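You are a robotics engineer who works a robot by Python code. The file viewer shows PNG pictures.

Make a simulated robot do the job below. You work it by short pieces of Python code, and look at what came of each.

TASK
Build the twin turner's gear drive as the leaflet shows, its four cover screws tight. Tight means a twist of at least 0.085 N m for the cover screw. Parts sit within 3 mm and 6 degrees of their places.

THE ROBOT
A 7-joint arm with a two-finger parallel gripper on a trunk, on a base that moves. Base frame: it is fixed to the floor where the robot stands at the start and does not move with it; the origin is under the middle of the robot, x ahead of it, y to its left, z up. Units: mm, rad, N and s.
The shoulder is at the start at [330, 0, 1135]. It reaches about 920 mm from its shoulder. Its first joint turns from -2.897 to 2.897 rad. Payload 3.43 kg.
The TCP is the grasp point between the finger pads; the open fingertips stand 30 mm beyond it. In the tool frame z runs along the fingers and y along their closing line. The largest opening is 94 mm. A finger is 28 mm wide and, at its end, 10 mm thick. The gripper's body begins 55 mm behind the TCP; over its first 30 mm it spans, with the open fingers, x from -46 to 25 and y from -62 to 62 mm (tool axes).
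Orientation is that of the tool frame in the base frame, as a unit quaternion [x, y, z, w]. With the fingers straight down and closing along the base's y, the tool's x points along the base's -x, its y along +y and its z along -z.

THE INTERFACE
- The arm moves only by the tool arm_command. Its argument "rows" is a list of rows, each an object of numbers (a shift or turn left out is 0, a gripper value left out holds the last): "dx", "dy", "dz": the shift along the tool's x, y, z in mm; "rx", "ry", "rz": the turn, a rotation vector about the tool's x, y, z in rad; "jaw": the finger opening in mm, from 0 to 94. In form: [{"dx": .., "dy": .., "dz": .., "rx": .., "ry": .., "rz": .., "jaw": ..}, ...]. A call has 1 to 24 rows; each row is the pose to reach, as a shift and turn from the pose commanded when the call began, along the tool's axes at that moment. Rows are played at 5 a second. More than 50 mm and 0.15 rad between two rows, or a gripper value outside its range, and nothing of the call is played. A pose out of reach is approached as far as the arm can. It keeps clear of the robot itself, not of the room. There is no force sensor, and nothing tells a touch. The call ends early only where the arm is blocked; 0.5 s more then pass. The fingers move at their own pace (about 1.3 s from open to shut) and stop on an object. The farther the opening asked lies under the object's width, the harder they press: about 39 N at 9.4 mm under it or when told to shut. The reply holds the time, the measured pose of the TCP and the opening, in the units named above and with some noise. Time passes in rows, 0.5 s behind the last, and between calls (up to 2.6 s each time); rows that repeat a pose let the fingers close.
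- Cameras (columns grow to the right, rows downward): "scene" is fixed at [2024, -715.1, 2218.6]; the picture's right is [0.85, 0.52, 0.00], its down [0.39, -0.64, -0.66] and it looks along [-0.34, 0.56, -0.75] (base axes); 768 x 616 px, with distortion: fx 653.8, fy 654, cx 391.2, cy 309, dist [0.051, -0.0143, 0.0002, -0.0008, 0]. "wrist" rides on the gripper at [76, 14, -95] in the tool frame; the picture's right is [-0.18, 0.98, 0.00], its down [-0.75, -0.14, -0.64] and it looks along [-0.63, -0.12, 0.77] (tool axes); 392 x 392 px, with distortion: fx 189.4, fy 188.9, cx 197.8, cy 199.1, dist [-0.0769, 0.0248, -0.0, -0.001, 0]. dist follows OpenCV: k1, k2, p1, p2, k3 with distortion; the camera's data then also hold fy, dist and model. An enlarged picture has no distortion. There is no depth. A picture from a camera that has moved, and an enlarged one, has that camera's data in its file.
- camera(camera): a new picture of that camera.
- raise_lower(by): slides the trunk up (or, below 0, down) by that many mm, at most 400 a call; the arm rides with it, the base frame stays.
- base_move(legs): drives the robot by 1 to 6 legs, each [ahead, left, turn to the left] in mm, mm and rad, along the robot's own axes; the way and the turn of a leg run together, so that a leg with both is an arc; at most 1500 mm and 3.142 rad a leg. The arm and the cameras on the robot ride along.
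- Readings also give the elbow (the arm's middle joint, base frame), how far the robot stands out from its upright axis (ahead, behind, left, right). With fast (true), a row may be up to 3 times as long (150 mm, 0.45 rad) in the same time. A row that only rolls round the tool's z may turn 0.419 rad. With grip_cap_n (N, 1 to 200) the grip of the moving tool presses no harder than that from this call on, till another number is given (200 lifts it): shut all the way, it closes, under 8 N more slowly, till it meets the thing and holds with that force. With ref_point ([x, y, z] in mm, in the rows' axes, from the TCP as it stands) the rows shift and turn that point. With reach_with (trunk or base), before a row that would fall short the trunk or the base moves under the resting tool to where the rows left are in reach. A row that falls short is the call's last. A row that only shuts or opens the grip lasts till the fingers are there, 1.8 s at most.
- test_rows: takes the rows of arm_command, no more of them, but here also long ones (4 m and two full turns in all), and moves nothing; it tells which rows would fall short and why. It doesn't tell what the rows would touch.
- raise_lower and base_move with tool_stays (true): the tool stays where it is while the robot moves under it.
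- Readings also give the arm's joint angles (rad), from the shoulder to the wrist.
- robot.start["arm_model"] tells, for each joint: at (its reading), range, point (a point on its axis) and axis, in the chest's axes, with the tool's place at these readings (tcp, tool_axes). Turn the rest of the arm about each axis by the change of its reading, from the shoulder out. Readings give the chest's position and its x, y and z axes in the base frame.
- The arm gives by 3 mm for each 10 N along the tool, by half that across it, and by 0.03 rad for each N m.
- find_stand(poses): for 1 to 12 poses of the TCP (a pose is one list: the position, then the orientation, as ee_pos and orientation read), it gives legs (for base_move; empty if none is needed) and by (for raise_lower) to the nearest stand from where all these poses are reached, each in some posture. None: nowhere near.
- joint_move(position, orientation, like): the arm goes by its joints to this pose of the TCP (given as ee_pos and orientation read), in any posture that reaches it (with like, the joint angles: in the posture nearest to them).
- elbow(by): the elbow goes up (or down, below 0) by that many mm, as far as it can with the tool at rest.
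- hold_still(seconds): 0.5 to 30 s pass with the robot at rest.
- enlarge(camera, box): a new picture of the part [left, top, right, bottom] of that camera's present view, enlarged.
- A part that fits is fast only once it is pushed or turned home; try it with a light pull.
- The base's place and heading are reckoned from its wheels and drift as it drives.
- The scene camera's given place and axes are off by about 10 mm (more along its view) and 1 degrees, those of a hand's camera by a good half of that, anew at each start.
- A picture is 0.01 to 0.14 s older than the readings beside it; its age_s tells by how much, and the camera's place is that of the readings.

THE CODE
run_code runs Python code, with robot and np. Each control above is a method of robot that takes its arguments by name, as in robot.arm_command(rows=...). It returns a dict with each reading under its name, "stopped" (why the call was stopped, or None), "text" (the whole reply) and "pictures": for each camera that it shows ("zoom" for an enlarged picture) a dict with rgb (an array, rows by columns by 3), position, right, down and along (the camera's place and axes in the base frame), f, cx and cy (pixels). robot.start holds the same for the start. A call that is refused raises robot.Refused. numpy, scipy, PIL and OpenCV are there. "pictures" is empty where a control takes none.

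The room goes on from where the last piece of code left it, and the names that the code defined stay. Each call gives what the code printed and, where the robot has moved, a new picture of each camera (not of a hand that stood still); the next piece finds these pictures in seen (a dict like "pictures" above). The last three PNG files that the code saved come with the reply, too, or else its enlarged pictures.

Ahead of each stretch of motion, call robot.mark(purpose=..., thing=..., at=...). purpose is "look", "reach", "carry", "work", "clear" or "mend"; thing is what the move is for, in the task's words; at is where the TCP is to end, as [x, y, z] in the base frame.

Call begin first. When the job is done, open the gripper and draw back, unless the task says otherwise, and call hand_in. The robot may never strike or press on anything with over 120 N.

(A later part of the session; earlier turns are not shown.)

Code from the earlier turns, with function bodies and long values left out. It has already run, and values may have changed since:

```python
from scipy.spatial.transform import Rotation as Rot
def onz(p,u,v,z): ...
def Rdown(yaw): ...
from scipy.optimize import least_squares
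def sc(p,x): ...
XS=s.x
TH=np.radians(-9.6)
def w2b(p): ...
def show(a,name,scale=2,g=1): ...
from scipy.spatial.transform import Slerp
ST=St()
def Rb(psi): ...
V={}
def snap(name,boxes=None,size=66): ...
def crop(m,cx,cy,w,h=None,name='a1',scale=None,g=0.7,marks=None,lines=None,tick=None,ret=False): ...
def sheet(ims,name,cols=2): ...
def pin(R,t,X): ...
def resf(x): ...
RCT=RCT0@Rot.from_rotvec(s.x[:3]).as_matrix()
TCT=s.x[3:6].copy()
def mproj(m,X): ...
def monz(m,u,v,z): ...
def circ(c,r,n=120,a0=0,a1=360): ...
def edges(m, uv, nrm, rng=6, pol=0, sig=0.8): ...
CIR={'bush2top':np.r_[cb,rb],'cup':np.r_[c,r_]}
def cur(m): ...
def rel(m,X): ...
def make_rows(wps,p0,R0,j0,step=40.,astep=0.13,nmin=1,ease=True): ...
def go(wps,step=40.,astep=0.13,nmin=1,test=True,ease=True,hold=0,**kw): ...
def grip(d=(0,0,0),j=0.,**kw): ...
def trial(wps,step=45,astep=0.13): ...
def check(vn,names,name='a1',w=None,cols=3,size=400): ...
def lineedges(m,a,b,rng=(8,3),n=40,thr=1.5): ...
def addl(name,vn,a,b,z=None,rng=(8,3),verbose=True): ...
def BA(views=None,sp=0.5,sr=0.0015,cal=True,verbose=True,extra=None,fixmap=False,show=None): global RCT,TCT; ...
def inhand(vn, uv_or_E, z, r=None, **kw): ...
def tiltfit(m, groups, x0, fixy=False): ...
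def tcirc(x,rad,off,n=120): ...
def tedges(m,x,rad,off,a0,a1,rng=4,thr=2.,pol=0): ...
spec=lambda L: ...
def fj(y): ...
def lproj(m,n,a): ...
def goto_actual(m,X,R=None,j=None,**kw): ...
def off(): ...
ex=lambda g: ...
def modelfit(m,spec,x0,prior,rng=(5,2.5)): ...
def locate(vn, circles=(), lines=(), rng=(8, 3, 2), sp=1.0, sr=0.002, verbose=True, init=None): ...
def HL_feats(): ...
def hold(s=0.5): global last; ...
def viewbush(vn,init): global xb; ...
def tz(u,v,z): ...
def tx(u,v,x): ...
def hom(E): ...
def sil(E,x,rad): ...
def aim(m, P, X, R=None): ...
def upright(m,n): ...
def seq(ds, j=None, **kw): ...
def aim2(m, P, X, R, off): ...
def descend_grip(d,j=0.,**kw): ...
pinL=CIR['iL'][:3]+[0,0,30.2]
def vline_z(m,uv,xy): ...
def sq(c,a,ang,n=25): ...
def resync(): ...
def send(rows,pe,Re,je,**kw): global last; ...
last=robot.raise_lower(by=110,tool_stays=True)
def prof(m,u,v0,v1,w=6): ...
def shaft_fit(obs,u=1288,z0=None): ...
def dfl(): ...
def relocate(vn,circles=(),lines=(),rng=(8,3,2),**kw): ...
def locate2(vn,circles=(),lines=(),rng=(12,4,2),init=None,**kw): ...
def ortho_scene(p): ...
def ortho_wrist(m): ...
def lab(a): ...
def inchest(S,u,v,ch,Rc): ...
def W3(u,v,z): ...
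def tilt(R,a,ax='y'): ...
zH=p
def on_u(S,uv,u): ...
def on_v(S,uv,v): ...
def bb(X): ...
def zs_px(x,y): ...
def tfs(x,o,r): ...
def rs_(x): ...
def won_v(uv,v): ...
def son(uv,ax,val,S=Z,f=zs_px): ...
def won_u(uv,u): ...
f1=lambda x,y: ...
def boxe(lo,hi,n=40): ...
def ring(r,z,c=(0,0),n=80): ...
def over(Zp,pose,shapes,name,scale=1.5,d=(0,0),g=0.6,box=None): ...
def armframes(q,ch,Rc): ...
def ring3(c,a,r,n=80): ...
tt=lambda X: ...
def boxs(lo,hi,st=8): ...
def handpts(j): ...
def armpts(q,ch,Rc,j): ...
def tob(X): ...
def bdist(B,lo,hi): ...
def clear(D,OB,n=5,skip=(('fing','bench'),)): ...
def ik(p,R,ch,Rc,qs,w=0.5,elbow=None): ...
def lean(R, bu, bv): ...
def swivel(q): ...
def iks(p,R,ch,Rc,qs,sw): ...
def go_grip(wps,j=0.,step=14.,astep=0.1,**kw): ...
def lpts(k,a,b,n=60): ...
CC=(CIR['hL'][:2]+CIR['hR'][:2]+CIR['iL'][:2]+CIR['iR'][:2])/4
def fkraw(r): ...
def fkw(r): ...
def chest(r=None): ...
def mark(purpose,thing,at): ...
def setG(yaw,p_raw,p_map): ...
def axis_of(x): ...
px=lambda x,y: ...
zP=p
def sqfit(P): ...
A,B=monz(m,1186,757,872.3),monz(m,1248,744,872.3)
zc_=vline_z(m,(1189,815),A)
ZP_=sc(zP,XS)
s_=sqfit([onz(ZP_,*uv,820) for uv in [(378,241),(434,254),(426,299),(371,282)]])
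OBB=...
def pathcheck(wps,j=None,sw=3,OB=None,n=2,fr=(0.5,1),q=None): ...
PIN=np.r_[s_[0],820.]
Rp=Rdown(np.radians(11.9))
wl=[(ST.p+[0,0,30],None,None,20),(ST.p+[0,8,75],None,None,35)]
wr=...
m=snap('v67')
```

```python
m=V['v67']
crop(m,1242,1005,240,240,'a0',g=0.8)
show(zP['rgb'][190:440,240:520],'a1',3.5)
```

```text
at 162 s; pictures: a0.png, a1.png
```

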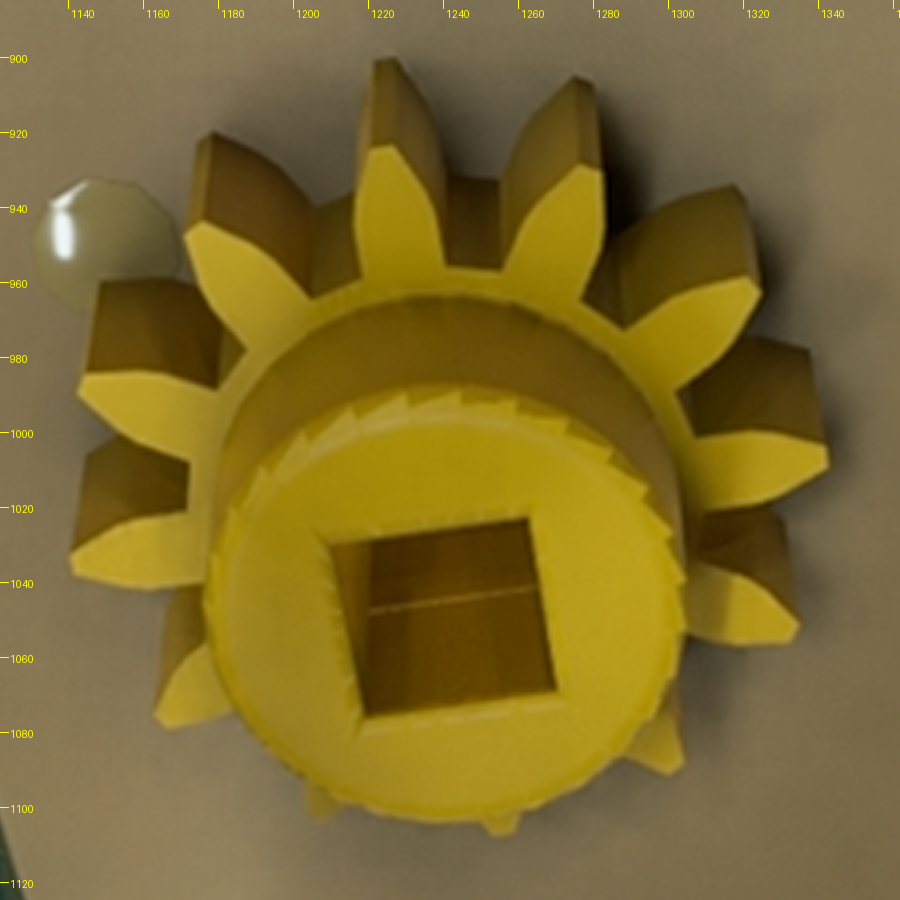

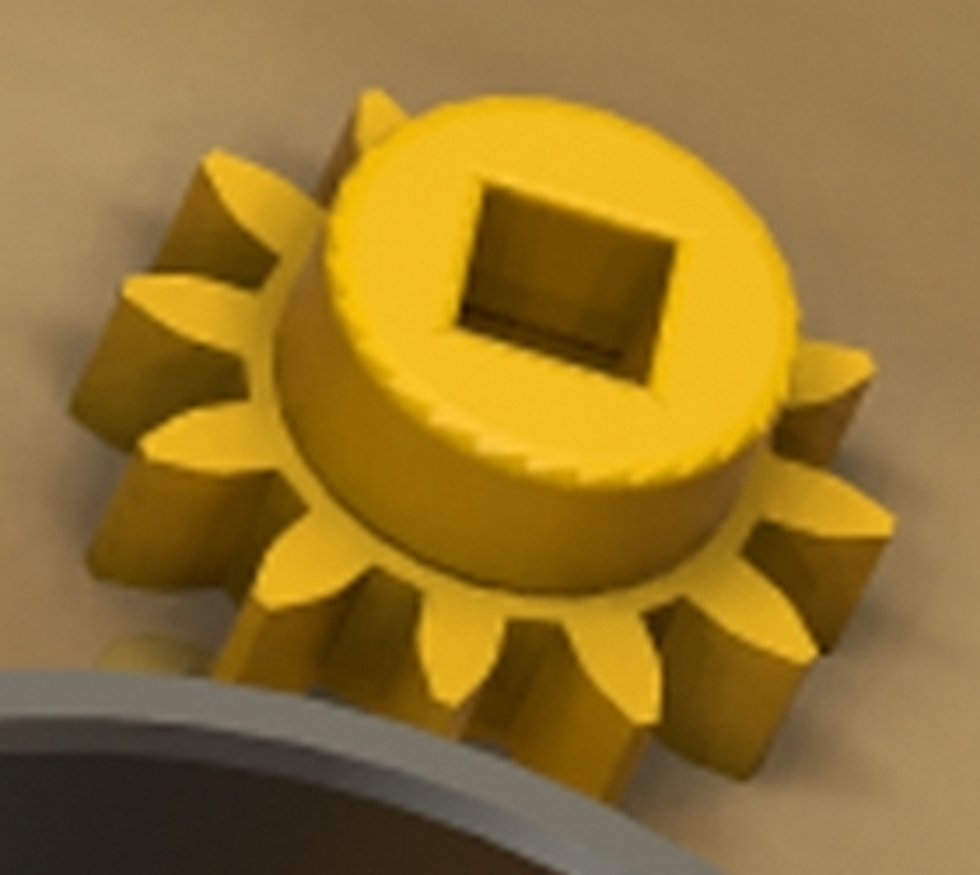

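```python
MOD=2.5
def tooth_half(N,r,bl):
    rp=MOD*N/2;rb=rp*np.cos(np.radians(20));inv=lambda a:np.tan(a)-a
    return (np.pi*MOD/2-bl)/(2*rp)+inv(np.radians(20))-inv(np.arccos(np.clip(rb/np.maximum(r,rb),0,1)))
def curve(P):  # points and tangents
    P=np.array(P,float);T=np.gradient(P,axis=0);return P,T/np.linalg.norm(T,axis=1)[:,None]
def gearcurves(N,z,ra,bl,ph=0.,tips=True,n=5):
    out=[];rp=MOD*N/2;r=np.linspace(rp-1.6,ra-0.5,n)
    for k in range(N):
        a=ph+2*np.pi*k/N
        for s in (-1,1):
            t=a+s*tooth_half(N,r,bl);out.append(curve(np.c_[r*np.cos(t),r*np.sin(t),np.full(n,z)]))
        if tips:
            t=a+np.array([-1,1])*tooth_half(N,ra,bl)*0.3;out.append(curve(np.c_[ra*np.cos(t),ra*np.sin(t),[z,z]]))
    return out
def circcurve(r,z,a0=0,a1=360,n=None,c=(0,0)):
    a=np.radians(np.linspace(a0,a1,n or max(6,int((a1-a0)/5))));return [curve(np.c_[c[0]+r*np.cos(a),c[1]+r*np.sin(a),np.full(len(a),z)])]
def sqcurves(s,z,ph=0.,n=8,f=0.8,sides=(0,1,2,3)):
    out=[]
    for k in sides:
        Rz=Rot.from_euler('z',ph+k*np.pi/2).as_matrix();out.append(curve(np.c_[np.full(n,s/2),np.linspace(-f*s/2,f*s/2,n),np.full(n,z)]@Rz.T))
    return out
def cat(C): return np.vstack([c[0] for c in C]),np.vstack([c[1] for c in C])
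def hit_box(P,o,lo,hi):
    d=P-o;d=np.where(np.abs(d)<1e-9,1e-9,d);t0=(np.array(lo)-o)/d;t1=(np.array(hi)-o)/d
    a=np.minimum(t0,t1).max(1);b=np.maximum(t0,t1).min(1);return (a<b)&(a<0.999)&(b>0)
def hit_cyl(P,o,c,r,z0,z1):
    t=np.linspace(0.55,0.998,220)[None,:,None];Q=o+(P-o)[:,None,:]*t
    return ((np.hypot(Q[...,0]-c[0],Q[...,1]-c[1])<r)&(Q[...,2]>z0)&(Q[...,2]<z1)).any(1)
def hand_hides(Pt,j,mg=0.6):
    h=np.zeros(len(Pt),bool);g=j/2
    for s in (-1,1):
        for lo,hi in [((-14-mg,g-mg,10),(14+mg,g+10+mg,30+mg)),((-16-mg,g-2.3-mg,-55),(16+mg,g+14+mg,15+mg)),((-18,g-1,-72),(18,g+17,-48))]:
            lo=np.array(lo,float);hi=np.array(hi,float)
            if s<0: lo[1],hi[1]=-hi[1],-lo[1]
            h|=hit_box(Pt,TCT,lo,hi)
    return h|hit_box(Pt,TCT,(-25,-50,-110),(26,50,-55))
def posefit(m,build,R,t,prior,shape0=(),sprior=(),rng=(8,4,2),occ=None,thr=1.5,verbose=True,hand=True,sig=0.5):
    # part pose (R,t) in the tool frame; prior: sigma of (tx,ty,tz in part axes, rx,ry,rz in part axes)
    shape0=np.array(shape0,float);x=np.zeros(6+len(shape0));pr=np.r_[prior,sprior]
    def pose(x): return R@Rot.from_rotvec(x[3:6]).as_matrix(),t+R@x[:3]
    for rg in rng:
        Rx,tx=pose(x);P,T=cat(build(*(shape0+x[6:])));Pt=P@Rx.T+tx
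        uv=pin(RCT,TCT,Pt);tn=pin(RCT,TCT,Pt+0.05*T@Rx.T)-uv;tn/=np.linalg.norm(tn,axis=1)[:,None];nr=np.c_[tn[:,1],-tn[:,0]]
        ok=(uv[:,0]>75)&(uv[:,0]<2410)&(uv[:,1]>60)&(uv[:,1]<1850)&(((Pt-TCT)@RCT[:,2])>10)
        if hand: ok&=~hand_hides(Pt,m['grip']+1.0)
        if occ: ok&=~occ(P,Rx.T@(TCT-tx))
        ok[ok]&=m['rgb'][uv[ok,1].astype(int),uv[ok,0].astype(int)].sum(1)>0
        idx=np.where(ok)[0];e,w=edges(m,uv[idx],nr[idx],rg);k=w>thr;idx=idx[k];e=e[k];nn=nr[idx]
        def f(x):
            Rx,tx=pose(x);P=cat(build(*(shape0+x[6:])))[0][idx] if len(shape0) else P_fixed[idx]
            return np.r_[((pin(RCT,TCT,P@Rx.T+tx)-e)*nn).sum(1)/sig,x/pr]
        P_fixed=P;ne=len(idx)
        def rho(z):
            o=np.vstack([np.log1p(z),1/(1+z),-1/(1+z)**2]);o[0,ne:]=z[ne:];o[1,ne:]=1;o[2,ne:]=0;return o
        s=least_squares(f,x,loss=rho,x_scale=np.minimum(pr,np.r_[1,1,1,.02,.02,.02,np.ones(len(shape0))]));x=s.x
    Rx,tx=pose(x);res=s.fun[:ne]*sig;inl=np.abs(res)<1.2
    if verbose: print('posefit',m['name'],'t',tx.round(2),'drot deg',np.degrees(x[3:6]).round(2),'shape',(shape0+x[6:]).round(2),'n %d/%d/%d'%(inl.sum(),ne,ok.sum()),'rms %.2f'%res[inl].std())
    return dict(R=Rx,t=tx,shape=shape0+x[6:],uv=pin(RCT,TCT,cat(build(*(shape0+x[6:])))[0][ok]@Rx.T+tx),e=e[inl],cost=s.cost,n=inl.sum())
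def totool(m,X,yaw=0.,Rw=None):
    p,R=cur(m);return R.T@(Rw if Rw is not None else Rot.from_euler('z',yaw).as_matrix()),R.T@(np.array(X)-p)
def toworld(m,F):
    p,R=cur(m);return R@F['R'],p+R@F['t']
def wdesc(m,F):
    Rw,X=toworld(m,F);return X.round(2),'yaw %.2f'%np.degrees(np.arctan2(Rw[1,0],Rw[0,0])),'tilt',np.degrees(Rw[:2,2]).round(2)
def showfit(m,F,name='a0',pad=30,g=0.8,extra=()):
    lo=F['uv'].min(0)-pad;hi=F['uv'].max(0)+pad;crop(m,*(lo+hi)/2,*(hi-lo),name,g=g,lines=[F['uv'],F['e']]+list(extra))
m=V['v67']
tips=np.array([(1224.1,923.9),(1279.3,929.8),(1323.3,961.5),(1342.5,1007.1),(1334.3,1053.5),(1302.3,1089.8),(1255.3,1106.9),(1166,1076.7),(1141.7,1035.7),(1144.1,987.9),(1174,946.1)])
T_=np.array([monz(m,*uv,810.5) for uv in tips]);s=least_squares(lambda x:np.linalg.norm(T_[:,:2]-x[:2],axis=1)-x[2],np.r_[T_[:,:2].mean(0),17]);print(s.x)
z_=(T_[:,0]-s.x[0])+1j*(T_[:,1]-s.x[1]);ph=np.angle((z_**12).sum())/12;print(np.degrees(ph))
print('bottom z',vline_z(m,(1224.7,900.7),T_[0]),vline_z(m,(1277.7,906.3),T_[1]),'hub top',vline_z(m,(1240.4,1049.2),s.x[:2]))
print(sqfit([monz(m,1122+a/3.75,885+b/3.75,820) for a,b in [(331,545),(528,519),(555,690),(366,716)]]))
```

```text
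[2025.16  386.77   17.24]
9.520899591412281
bottom z 800.8089678705827 800.7397464811797 hub top 820.3358830044339
(array([2025.5 ,  386.68]), np.float64(8.47603136906685), np.float64(9.396095053562684))
at 162 s; pictures: none, as the robot has not moved
```

```python
def mkgear(N,hr,hole=None,rhole=None):
    def build(ra,bl,hr_=hr,zh=20.,hs=hole or rhole,zt=10.):
        C=gearcurves(N,zt,ra,bl)+circcurve(hr_,zt)+circcurve(hr_,zh-0.5)
        C+=sqcurves(hs,zh-0.3) if hole else circcurve(hs/2,zh-0.3)
        return C
    def occ(P,o):
        h=hit_cyl(P,o,(0,0),hr-0.4,10.2,19.6)
        d=(o[:2]/np.linalg.norm(o[:2]));rr=np.hypot(P[:,0],P[:,1]);cs=(P[:,:2]@d)/rr
        hubtop=(P[:,2]>15)&(rr>hr-1.5);hubbase=(P[:,2]<15)&(np.abs(rr-hr)<1.0)
        return (h&(P[:,2]<15))|(hubtop&(cs>0.1))|(hubbase&(cs<0.2))
    return build,occ
bP,oP=mkgear(12,10.5,hole=8.4)
R_,t_=totool(m,np.r_[s.x[:2],800.5],ph)
F=posefit(m,bP,R_,t_,[2,2,0.3,.004,.004,.05],[17.3,0.3,10.5,20,8.4,10],[.5,.5,.5,1,.5,.02],occ=oP,rng=(5,3,2));print(wdesc(m,F));showfit(m,F)
F67=F
```

```text
posefit v67 t [-3.44 -7.24 86.31] drot deg [0.13 0.38 0.02] shape [17.4   0.67 10.46 20.21  8.66 10.  ] n 220/225/230 rms 0.43
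(array([2025.34,  386.62,  799.99]), 'yaw 9.54', 'tilt', array([ 0.4 , -0.07]))
at 162 s; pictures: a0.png
```

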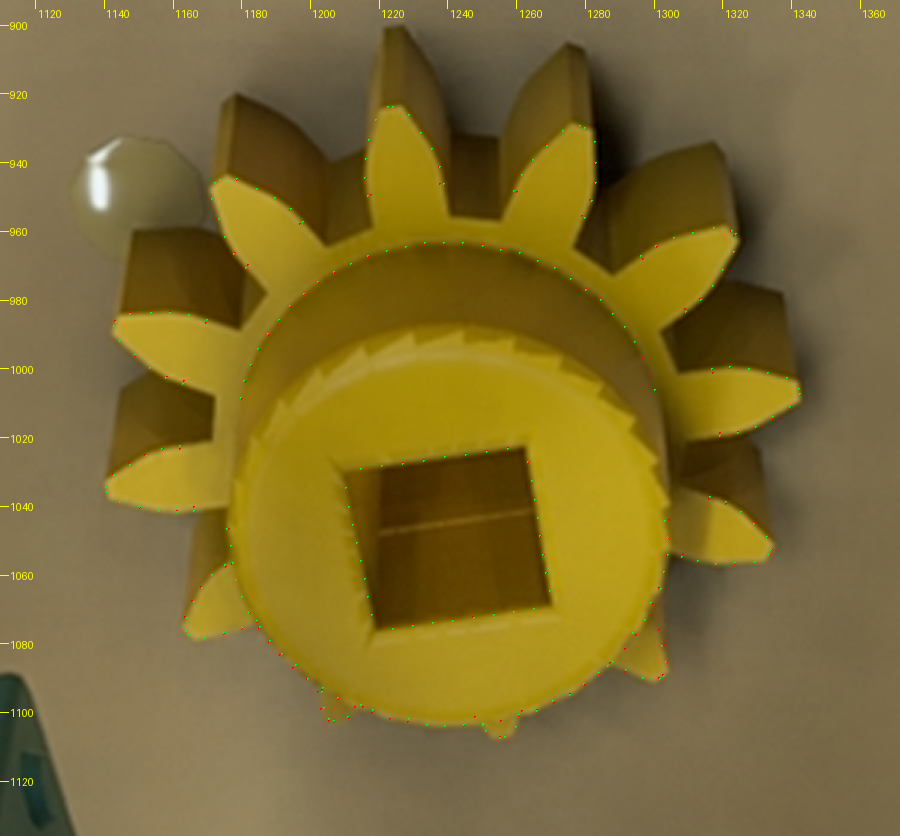

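```python
Rw,Xw=toworld(m,F67);Rg=Rdown(np.radians(9.5))
pa=Xw+[0,0,41.5];pc,Rcm=aim(m,(0,0,41.5),Xw,Rg);print(pc-pa)
go([(pa+(pc-pa)*0.6+[0,0,14],Rcm),(pa+(pc-pa)*0.6+[0,0,1],Rcm,None,8)],step=14)
e=pa-fkw(last)[0];print(e)
grip(ST.R.T@np.clip(e,-3,3)*[1,1,1],0)
m=snap('v68',[(120,100,290,280)])
SHP=F67['shape'];bPf=lambda:bP(*SHP)
R_,t_=totool(m,Xw,np.radians(9.54))
F68=posefit(m,bPf,R_,t_,[3,3,3,.03,.03,.05],occ=oP,rng=(12,6,3,2));print(wdesc(m,F68),F68['R'].round(3));showfit(m,F68,pad=70)
```

```text
[-0.85 -0.93  3.66]
 t=163.3 stopped=None fk=[2026.97  385.89  843.84] ee=[2032.5, 370.9, 841.9] fk-cmd=[ 2.14 -0.18 -0.84] rot(mrad,tool)=[-1.26  1.84 -0.77] grip=37.6 q=[1.517, 1.363, -1.787, 1.037, -1.649, 1.281, -2.079] trunk=[-425.0, 185.0]
[-1.63  0.74 -2.35]
 t=164.4 stopped=None fk=[2023.91  387.7   840.54] ee=[2029.4, 371.5, 839.5] fk-cmd=[ 0.71  0.9  -1.79] rot(mrad,tool)=[-0.53  3.29 -1.87] grip=19.3 q=[1.511, 1.358, -1.789, 1.035, -1.651, 1.278, -2.075] trunk=[-425.0, 185.0]
posefit v68 t [-0.36 -0.11 40.97] drot deg [-0.39  1.47 -0.35] shape [] n 90/97/108 rms 0.42
(array([2024.38,  387.57,  799.57]), 'yaw 9.19', 'tilt', array([1.39, 0.62])) [[-1.   -0.01 -0.03]
 [-0.01  1.    0.  ]
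 [ 0.03  0.   -1.  ]]
at 164 s; pictures: scene, wrist, a0.png
```

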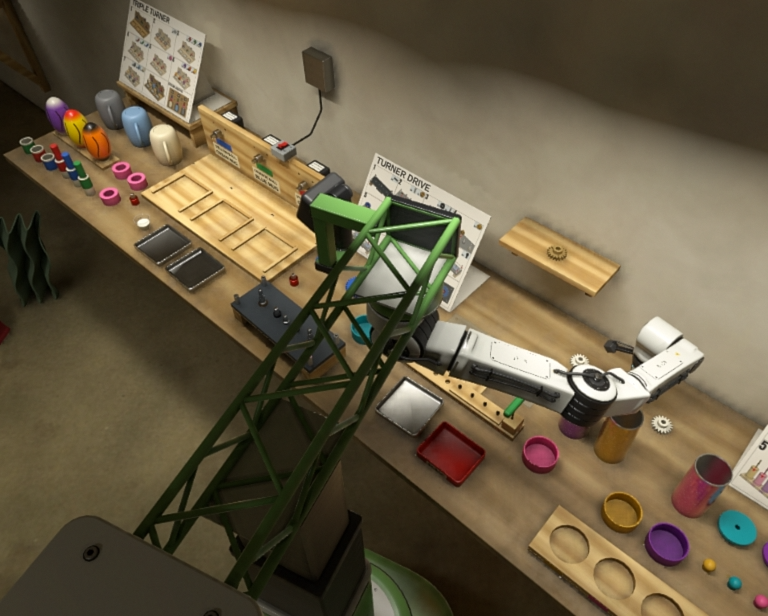

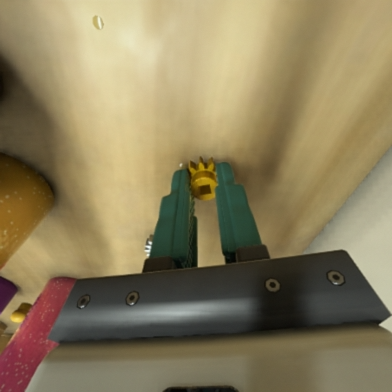

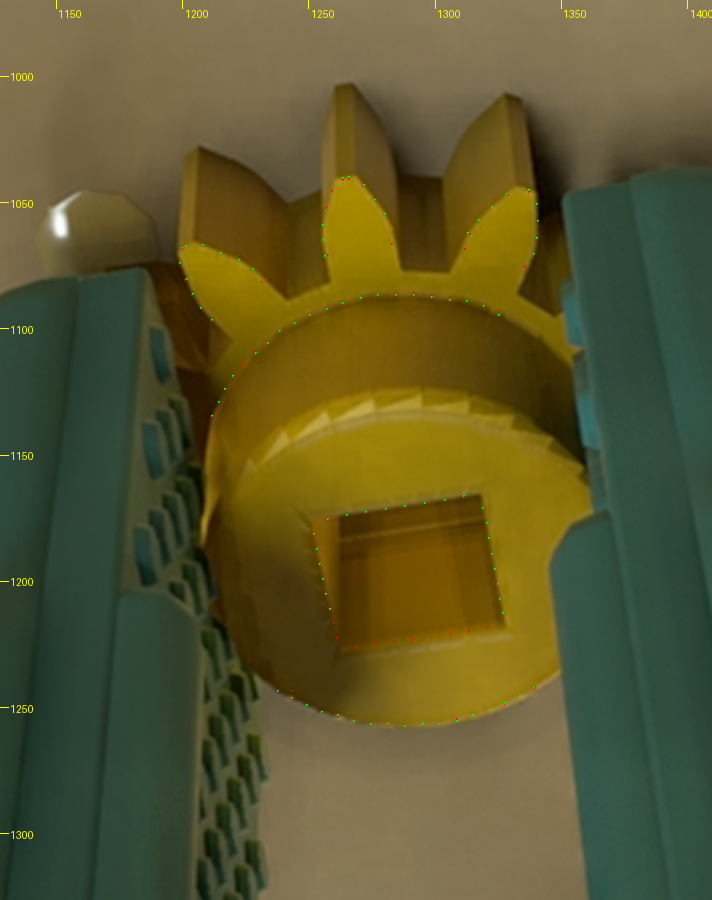

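```python
R_,t_=totool(m,toworld(m,F68)[1],np.radians(9.3))
F=posefit(m,bP,R_,t_,[2,2,0.5,.001,.001,.05],SHP,[.1,.2,.1,.5,.2,.02],occ=oP,rng=(4,2));print(wdesc(m,F))
SHP=F['shape'];F68=F
MS=np.r_[CC,892.6];MSyaw=np.radians(-12.2)
def place_pose(F,X,yaw):  # tool pose that puts the held part's origin at X, upright, with that yaw
    R=Rot.from_euler('z',yaw).as_matrix()@F['R'].T;return np.array(X)-R@F['t'],R
ph_,Rh=place_pose(F68,MS+[0,0,9],MSyaw)
mark('carry','yellow pinion',ph_-[0,0,29])
w1=[(ST.p+[0,0,25],None,None,18),(W3(790,425,930),None,None,40),(W3(755,395,1005),None),(W3(580,335,1035),Rb(12)),(W3(450,315,1040),Rb(8))]
w2=[(W3(300,290,1042),Rb(5)),(W3(110,160,1035),Rb(0)),(W3(20,30,985),Rh),(ph_,Rh,None,25)]
rows=make_rows([(np.array(w[0]),w[1] if w[1] is not None else ST.R,0,w[3] if len(w)>3 else None) for w in w1+w2],ST.p,ST.R,0,49,0.13);print(len(rows))
print(trial(w1+w2))
```

```text
posefit v68 t [-0.86 -0.02 40.96] drot deg [-0.01 -0.01  0.11] shape [17.49  0.62 10.51 19.86  8.72 10.  ] n 89/92/110 rms 0.40
(array([2024.85,  387.74,  799.58]), 'yaw 9.41', 'tilt', array([-0.01,  0.01]))
26
every row is in reach
at 164 s; pictures: scene, wrist
```

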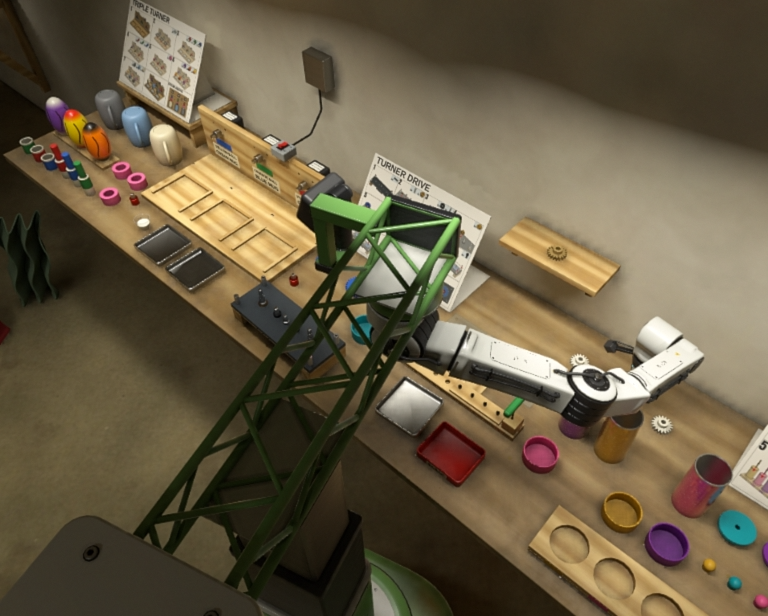

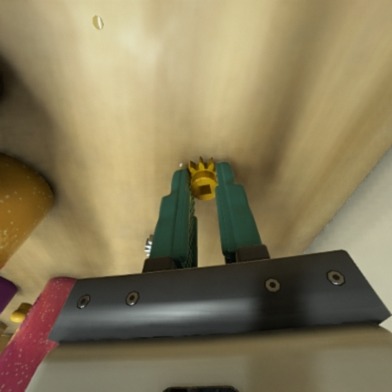

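```python
def nrows(wps,step=48,astep=0.13):
    W=[];R=ST.R
    for w in wps:
        R=w[1] if len(w)>1 and w[1] is not None else R;W.append((np.array(w[0],float),R,ST.jaw,w[3] if len(w)>3 else None))
    return len(make_rows(W,ST.p,ST.R,ST.jaw,step,astep))
w=[(ST.p+[0,0,25],None,None,25),(W3(785,415,950),None),(W3(730,365,1020),None),(W3(560,300,1028),Rb(12)),(W3(320,262,1035),Rb(5)),(W3(130,135,1025),Rb(0)),(W3(22,18,975),Rh),(ph_,Rh,None,30)]
print(nrows(w));pathcheck(w,j=20,fr=(1,))
go(w,step=48)
m=snap('v69');show(m['rgb'],'a0',0.5,0.7)
```

```text
25
[805.4 435.2 867.3] e0.0 d605 q7 -2.05 [(56.7, 'body', 'gold'), (59.5, 'body', 'purple')]
[785. 415. 950.] e0.0 d561 q7 -1.93 [(60.0, 'cam', 'shelf'), (63.7, 'fing', 'purple')]
[ 730.  365. 1020.] e0.0 d483 q7 -1.72 [(43.6, 'fing', 'purple'), (66.2, 'fing', 'gold')]
[ 560.  300. 1028.] e0.0 d347 q7 -1.02 [(106.4, 'body', 'shelf'), (109.6, 'fing', 'key')]
[ 320.  262. 1035.] e0.0 d320 q7 -0.10 [(112.7, 'fing', 'leaf1'), (115.5, 'fing', 'teal')]
[ 130.  135. 1025.] e0.0 d360 q7 0.58 [(78.9, 'fing', 'teal'), (108.7, 'fing', 'housing')]
[ 22.  18. 975.] e0.0 d434 q7 0.83 [(25.0, 'fing', 'shafts'), (48.9, 'fing', 'housing')]
[  3.9   1.3 942.6] e0.0 d455 q7 0.84 [(-6.8, 'fing', 'shafts'), (16.5, 'fing', 'housing')]
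Traceback (most recent call last):
  File "code160", line 8, in <module>
    go(w,step=48)
    ~~^^^^^^^^^^^
  File "code34", line 30, in go
    assert len(rows)<=24,len(rows)
           ^^^^^^^^^^^^^
AssertionError: 25
at 164 s; pictures: none, as the robot has not moved
```

```python
w=[(ST.p+[0,0,28],None,None,35),(W3(783,412,950),None),(W3(722,358,1018),None),(W3(560,292,1026),Rb(12)),(W3(320,255,1033),Rb(5)),(W3(130,132,1020),Rb(0)),(W3(20,16,972),Rh),(ph_,Rh,None,36)]
print(nrows(w,49))
go(w,step=49)
m=snap('v69');show(m['rgb'],'a0',0.5,0.7)
```

```text
24
 t=169.7 stopped=None fk=[1162.27   93.07  941.32] ee=[1159.8, 97.3, 942.7] fk-cmd=[ 1.67  0.42 -1.24] rot(mrad,tool)=[1.37 0.95 0.35] grip=19.3 q=[-0.332, 1.548, -1.763, 1.759, -1.627, 1.384, 0.841] trunk=[-425.0, 185.0]
at 170 s; pictures: scene, wrist, a0.png
```

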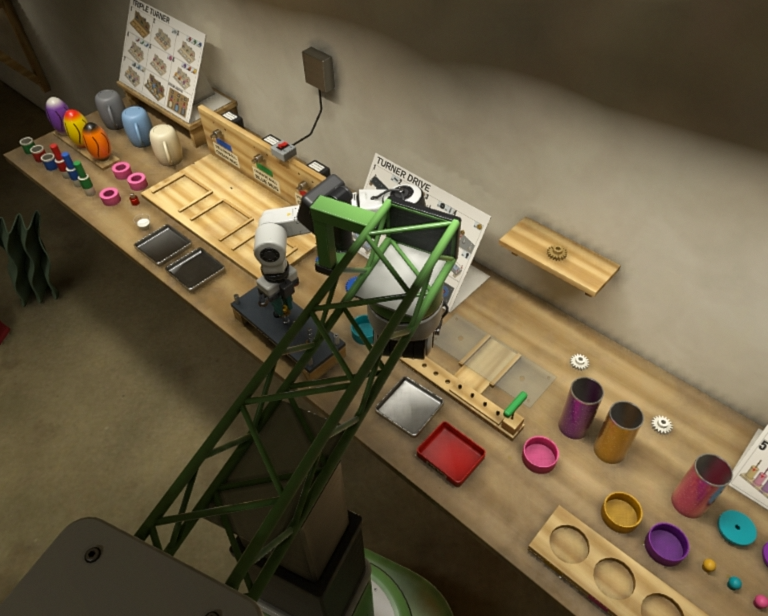

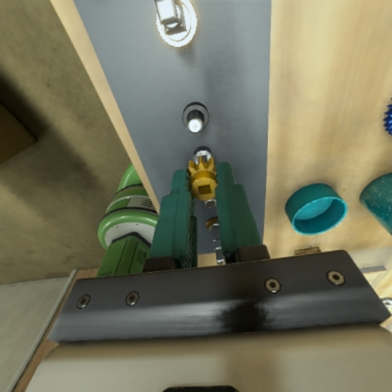

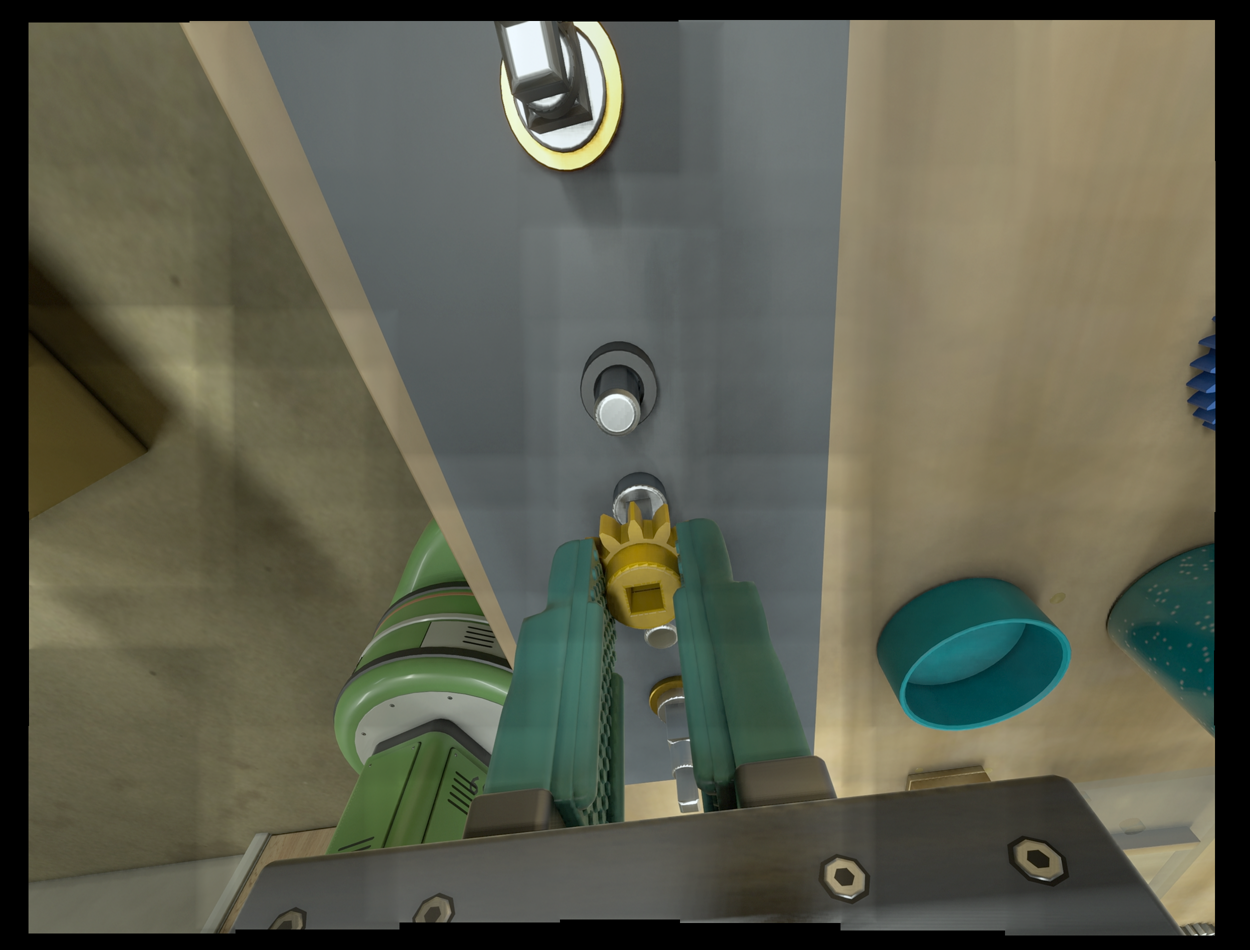

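```python
H0=np.r_[CC,862.35]
def wc_(r,X,a0=0,a1=360,n=None): return circcurve(r,X[2]-H0[2],a0,a1,n,c=np.array(X[:2])-H0[:2])
def wl_(k,a,b,n=40): return [curve(lpts(k,a,b,n)-H0)]
def hloc(m,C,rng=(10,5,2.5),init=None,prior=(2,2,2,.004,.004,.004),occ=None,**kw):
    if init is not None:
        m['tool']=(m['fk'][0]+V[init]['tool'][0]-V[init]['fk'][0],V[init]['tool'][1]@V[init]['fk'][1].T@m['fk'][1])
    p,R=cur(m);Cs=[(P+H0-p,T) for P,T in C]
    F=posefit(m,lambda:Cs,R.T,np.zeros(3),prior,rng=rng,occ=occ,**kw)
    Rn=F['R'].T;m['tool']=(p-Rn@F['t'],Rn)
    print('  tool',m['tool'][0].round(2),'tool-fk',(m['tool'][0]-m['fk'][0]).round(2),'tool-cmd',(m['tool'][0]-m['cmd'][0]).round(2),'rot-fk deg',np.degrees(Rot.from_matrix(Rn@m['fk'][1].T).as_rotvec()).round(2))
    return F
TC=CIR['tcup'];HY=np.radians(-12.05)
cupC=wc_(TC[3],TC[:3],n=60)
m=V['v69']
C69=wl_('eF',-150,20)+wl_('eB',-200,60)+cupC+wc_(13.2,CIR['bL'][:3],-90,70)+wc_(4.45,pinL,n=30)+wc_(9.0,H0,110,230)+wc_(11,np.r_[pinL[:2],862.5],120,220,n=8)[:0]
FH=hloc(m,C69)
F69=posefit(m,bPf,F68['R'],F68['t'],[1,1,1,.02,.02,.03],occ=oP,rng=(5,3,2));print(wdesc(m,F69),toworld(m,F69)[1]-MS)
sqb=np.vstack([c[0] for c in sqcurves(8.1,872.3,MSyaw,n=20,f=1)])+[CC[0],CC[1],0]
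crop(m,1265,960,340,620,'a0',g=0.7,lines=[FH['uv'],F69['uv'],mproj(m,sqb),mproj(m,circ(np.r_[CC,872.3],8.9,60))],scale=2)
crop(m,1250,950,2400,1800,'a1',g=0.7,lines=[FH['uv'],FH['e']],scale=0.5)
```

```text
posefit v69 t [-2.37  0.36  1.21] drot deg [0.05 0.04 0.04] shape [] n 171/189/215 rms 0.33
  tool [1159.88   93.22  942.53] tool-fk [-2.39  0.15  1.21] tool-cmd [-0.71  0.56 -0.03] rot-fk deg [-0.05 -0.04 -0.04]
posefit v69 t [-0.78  0.04 40.75] drot deg [ 0.13 -0.3   0.04] shape [] n 94/96/108 rms 0.43
(array([1160.69,   92.9 ,  901.79]), 'yaw -12.21', 'tilt', array([-0.29,  0.05])) [-0.79  0.55  9.19]
at 170 s; pictures: a0.png, a1.png
```

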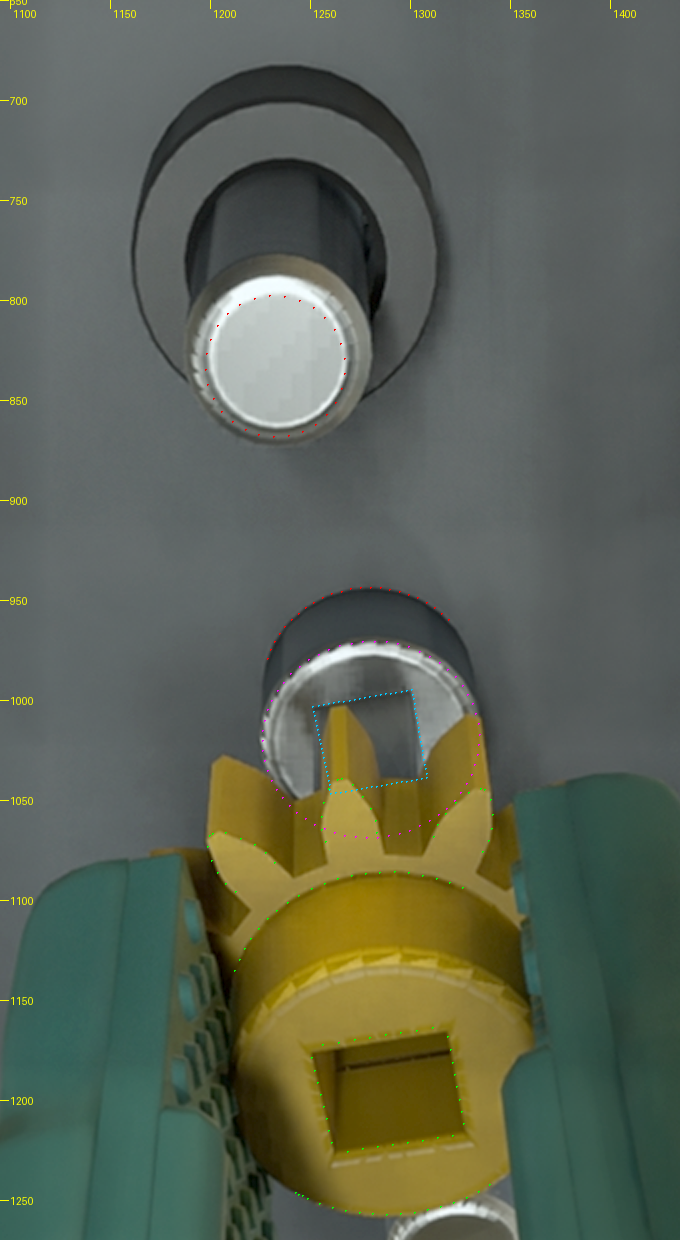

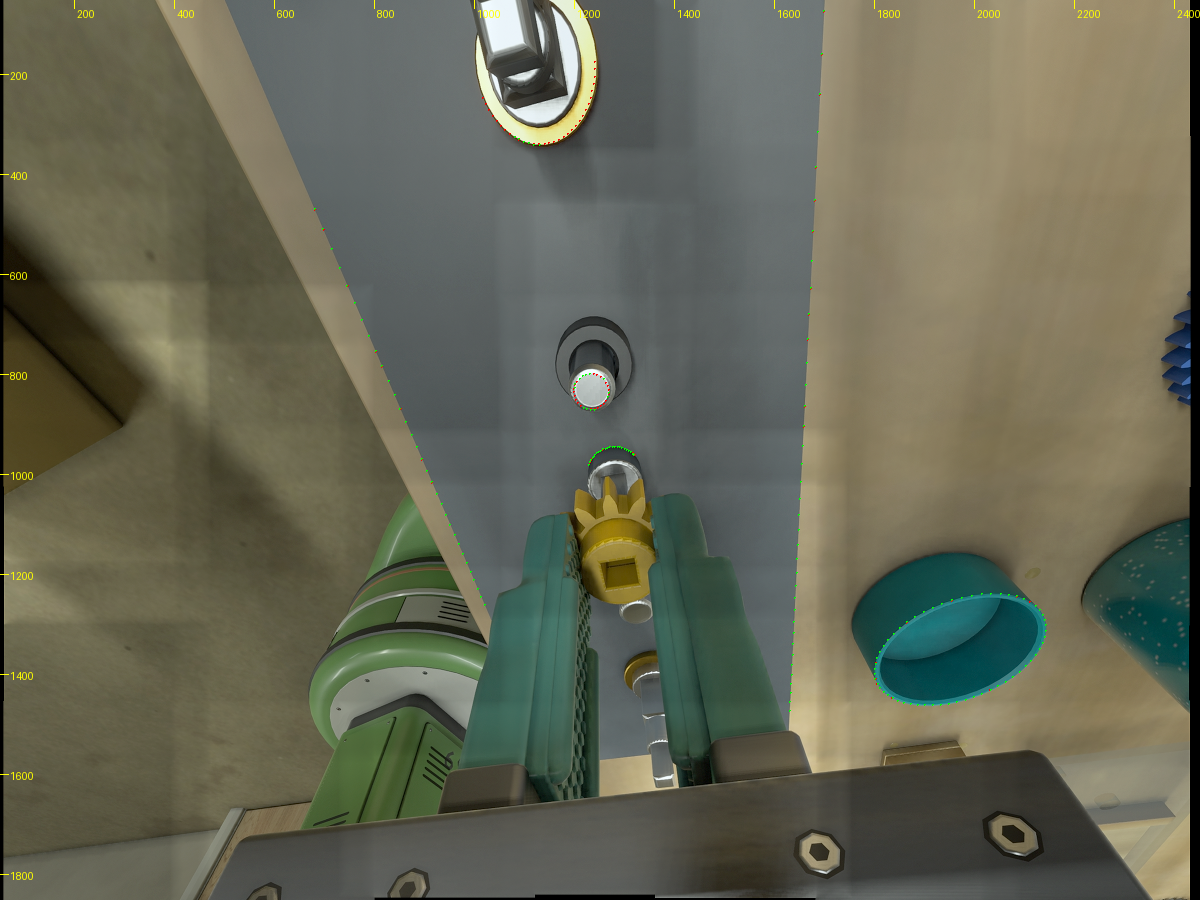

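```python
def cmd_for(m,F,X,yaw):
    p,R=place_pose(F,X,yaw);p0,R0=cur(m);pc,Rc=m['cmd']
    return p+(pc-p0),R@R0.T@Rc
pc,Rcm=cmd_for(m,F69,MS,MSyaw)
d0=dfl()
go([(pc+[0,0,4],Rcm),(pc+[0,0,-5.5],Rcm)],step=3.4)
m=snap('v70')
FH=hloc(m,C69,init='v69',rng=(6,3,2))
F70=posefit(m,bPf,F69['R'],F69['t'],[1,1,1,.02,.02,.03],occ=oP,rng=(5,3,2));print(wdesc(m,F70),toworld(m,F70)[1]-MS,dfl()-d0)
crop(m,1280,1100,300,400,'a0',g=0.7,lines=[FH['uv'],F70['uv']],scale=2)
```

```text
t=171.2 stopped=None fk=[1163.18   93.69  927.08] ee=[1161.4, 94.7, 927.1] fk-cmd=[ 1.58  1.62 -0.79] rot(mrad,tool)=[ 0.74 -4.32  3.67] grip=19.3 q=[-0.333, 1.529, -1.784, 1.752, -1.649, 1.367, 0.843] trunk=[-420.0, 190.0]
posefit v70 t [ 0.49  1.01 -0.29] drot deg [ 0.05  0.03 -0.19] shape [] n 176/183/215 rms 0.36
  tool [1161.07   92.75  928.01] tool-fk [-2.11 -0.94  0.92] tool-cmd [-0.53  0.68  0.13] rot-fk deg [-0.09 -0.07  0.15]
posefit v70 t [-0.18  0.17 40.02] drot deg [0.18 0.72 0.06] shape [] n 90/101/108 rms 0.47
(array([1161.34,   92.67,  887.99]), 'yaw -12.14', 'tilt', array([ 0.33, -0.25])) [-0.14  0.32 -4.61] [ 0.33  1.16 -0.46]
at 171 s; pictures: scene, wrist, a0.png
```

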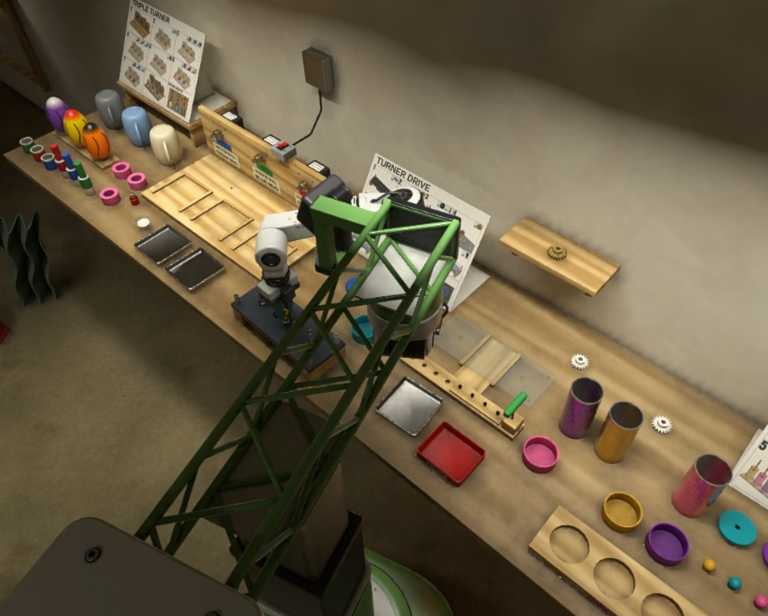

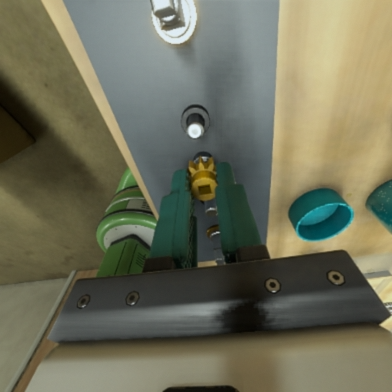

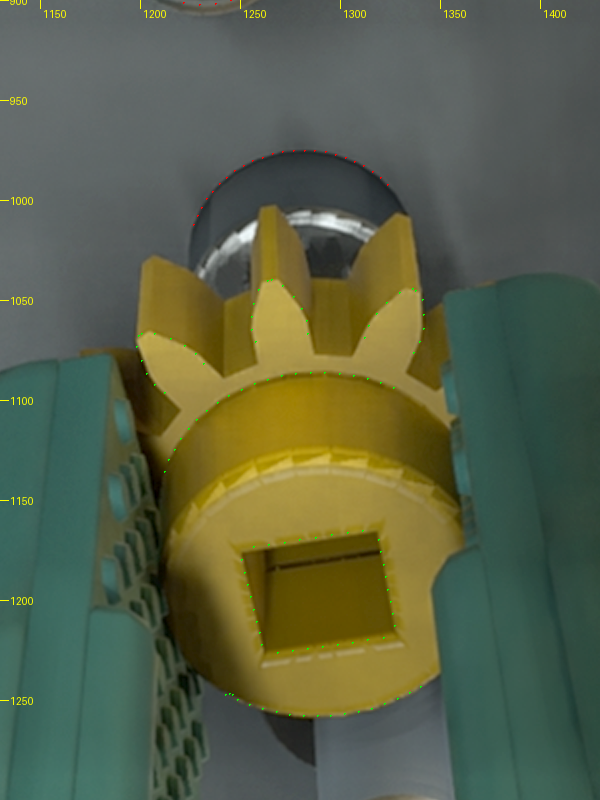

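```python
go((ST.p+[0,0,-17.2],None),step=5)
m=snap('v71')
FH=hloc(m,C69[:-1],init='v70',rng=(6,3,2))
F71=posefit(m,bPf,F69['R'],F69['t'],[1,1,1,.02,.02,.03],occ=oP,rng=(5,3,2));print(wdesc(m,F71),toworld(m,F71)[1]-np.r_[CC,872.3],dfl()-d0)
crop(m,1280,1130,300,340,'a0',g=0.7,lines=[FH['uv'],F71['uv']],scale=2.4)
```

```text
t=172.5 stopped=None fk=[1163.29   92.22  911.7 ] ee=[1161.0, 95.2, 913.6] fk-cmd=[1.69 0.15 1.02] rot(mrad,tool)=[ 2.22 -4.92  1.5 ] grip=19.3 q=[-0.339, 1.506, -1.805, 1.74, -1.672, 1.349, 0.841] trunk=[-420.0, 190.0]
posefit v71 t [-0.3  -0.74  0.88] drot deg [-0.02 -0.08  0.1 ] shape [] n 129/133/176 rms 0.32
  tool [1161.03   92.07  913.49] tool-fk [-2.25 -0.15  1.79] tool-cmd [-0.56  0.01  2.82] rot-fk deg [-0.07  0.01  0.05]
posefit v71 t [-0.02  0.22 39.8 ] drot deg [0.28 0.88 0.08] shape [] n 92/98/108 rms 0.44
(array([1161.11,   92.03,  873.69]), 'yaw -12.10', 'tilt', array([ 0.53, -0.31])) [-0.37 -0.32  1.39] [-0.07 -0.26 -2.27]
at 173 s; pictures: scene, wrist, a0.png
```

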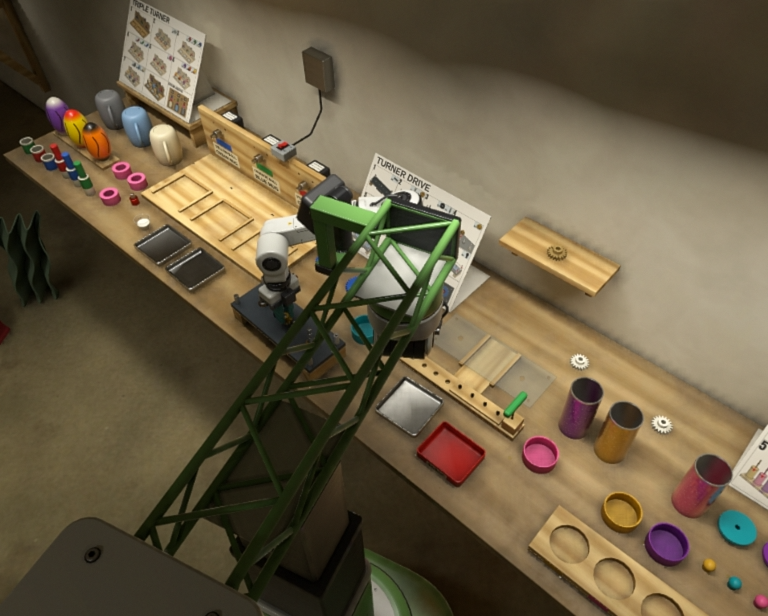

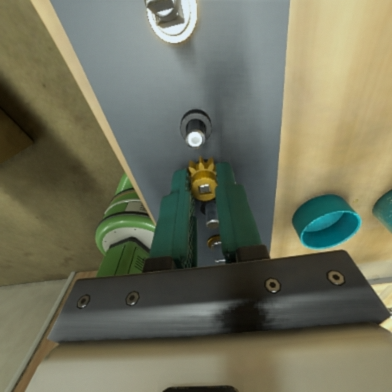

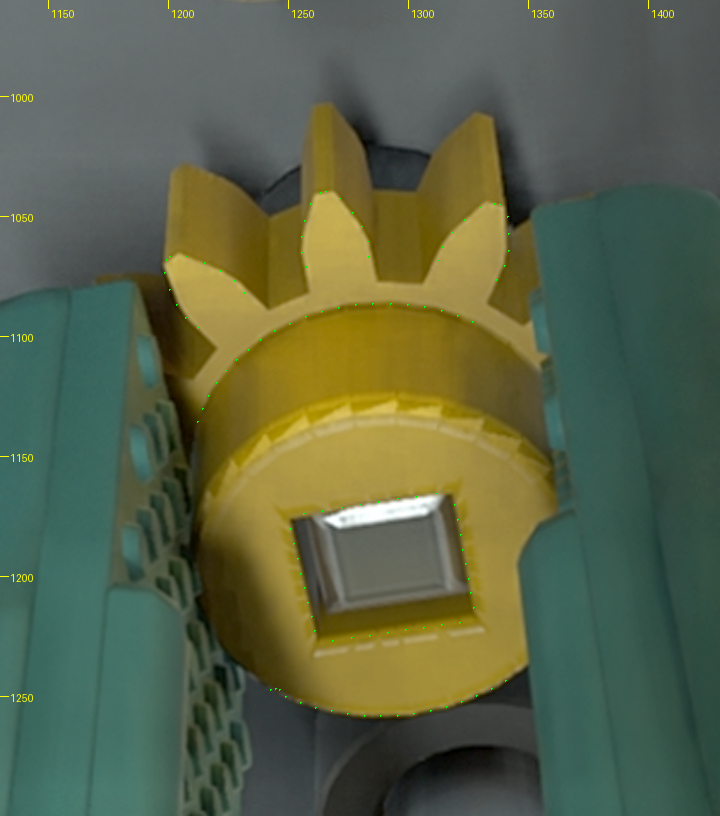

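```python
mark('clear','yellow pinion',ST.p+[0,0,60])
send([dict(dz=-2.3,jaw=46.)],ST.p+[0,0,2.3],ST.R,46.)
ZH=sc(zH,XS);px16=lambda x,y:((x+.5)/1.6-.5,(y+.5)/1.6-.5)
b1=sqfit([onz(ZH,*px16(*uv),820) for uv in [(986,46),(1007,60),(986,73),(965,58)]]);print(b1,w2b(b1[0]))
print('hub',np.linalg.norm(onz(ZH,*px16(953,58),820)-onz(ZH,*px16(1022,63),820)))
m=V['v63'];b2=sqfit([monz(m,*uv,820) for uv in [(2288,45),(2330,80),(2282,152),(2245,112)]]);print(b2,w2b(b2[0]))
ims=[]
for vn in ['v13','v36','v49','v63']:
    m=V[vn]
    for c in (b1[0],b2[0]):
        q=mproj(m,np.r_[c,815])[0]
        if 0<q[0]<2450 and 0<q[1]<1800: print(vn,c.round(),q.round());ims.append(crop(m,q[0],q[1],700,scale=.6,ret=True))
sheet(ims,'a0',3)
```

```text
t=173.4 stopped=None fk=[1162.43   93.67  911.87] ee=[1160.2, 97.2, 912.9] fk-cmd=[ 0.83  1.6  -1.11] rot(mrad,tool)=[-5.59  1.51  1.94] grip=46.4 q=[-0.34, 1.51, -1.806, 1.742, -1.679, 1.349, 0.846] trunk=[-420.0, 190.0]
(array([1079.44,  388.24]), np.float64(11.398361875245257), np.float64(-13.841225484978294)) [-125.38  279.24]
hub 27.841665582662984
(array([1225.14,  347.68]), np.float64(13.428773524822331), np.float64(-40.1614541286002)) [ 25.04 263.54]
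v13 [1079.  388.] [2199.  345.]
v13 [1225.  348.] [1913. 1195.]
v36 [1225.  348.] [2229.  977.]
v63 [1225.  348.] [2271.   99.]
at 173 s; pictures: scene, wrist, a0.png
```

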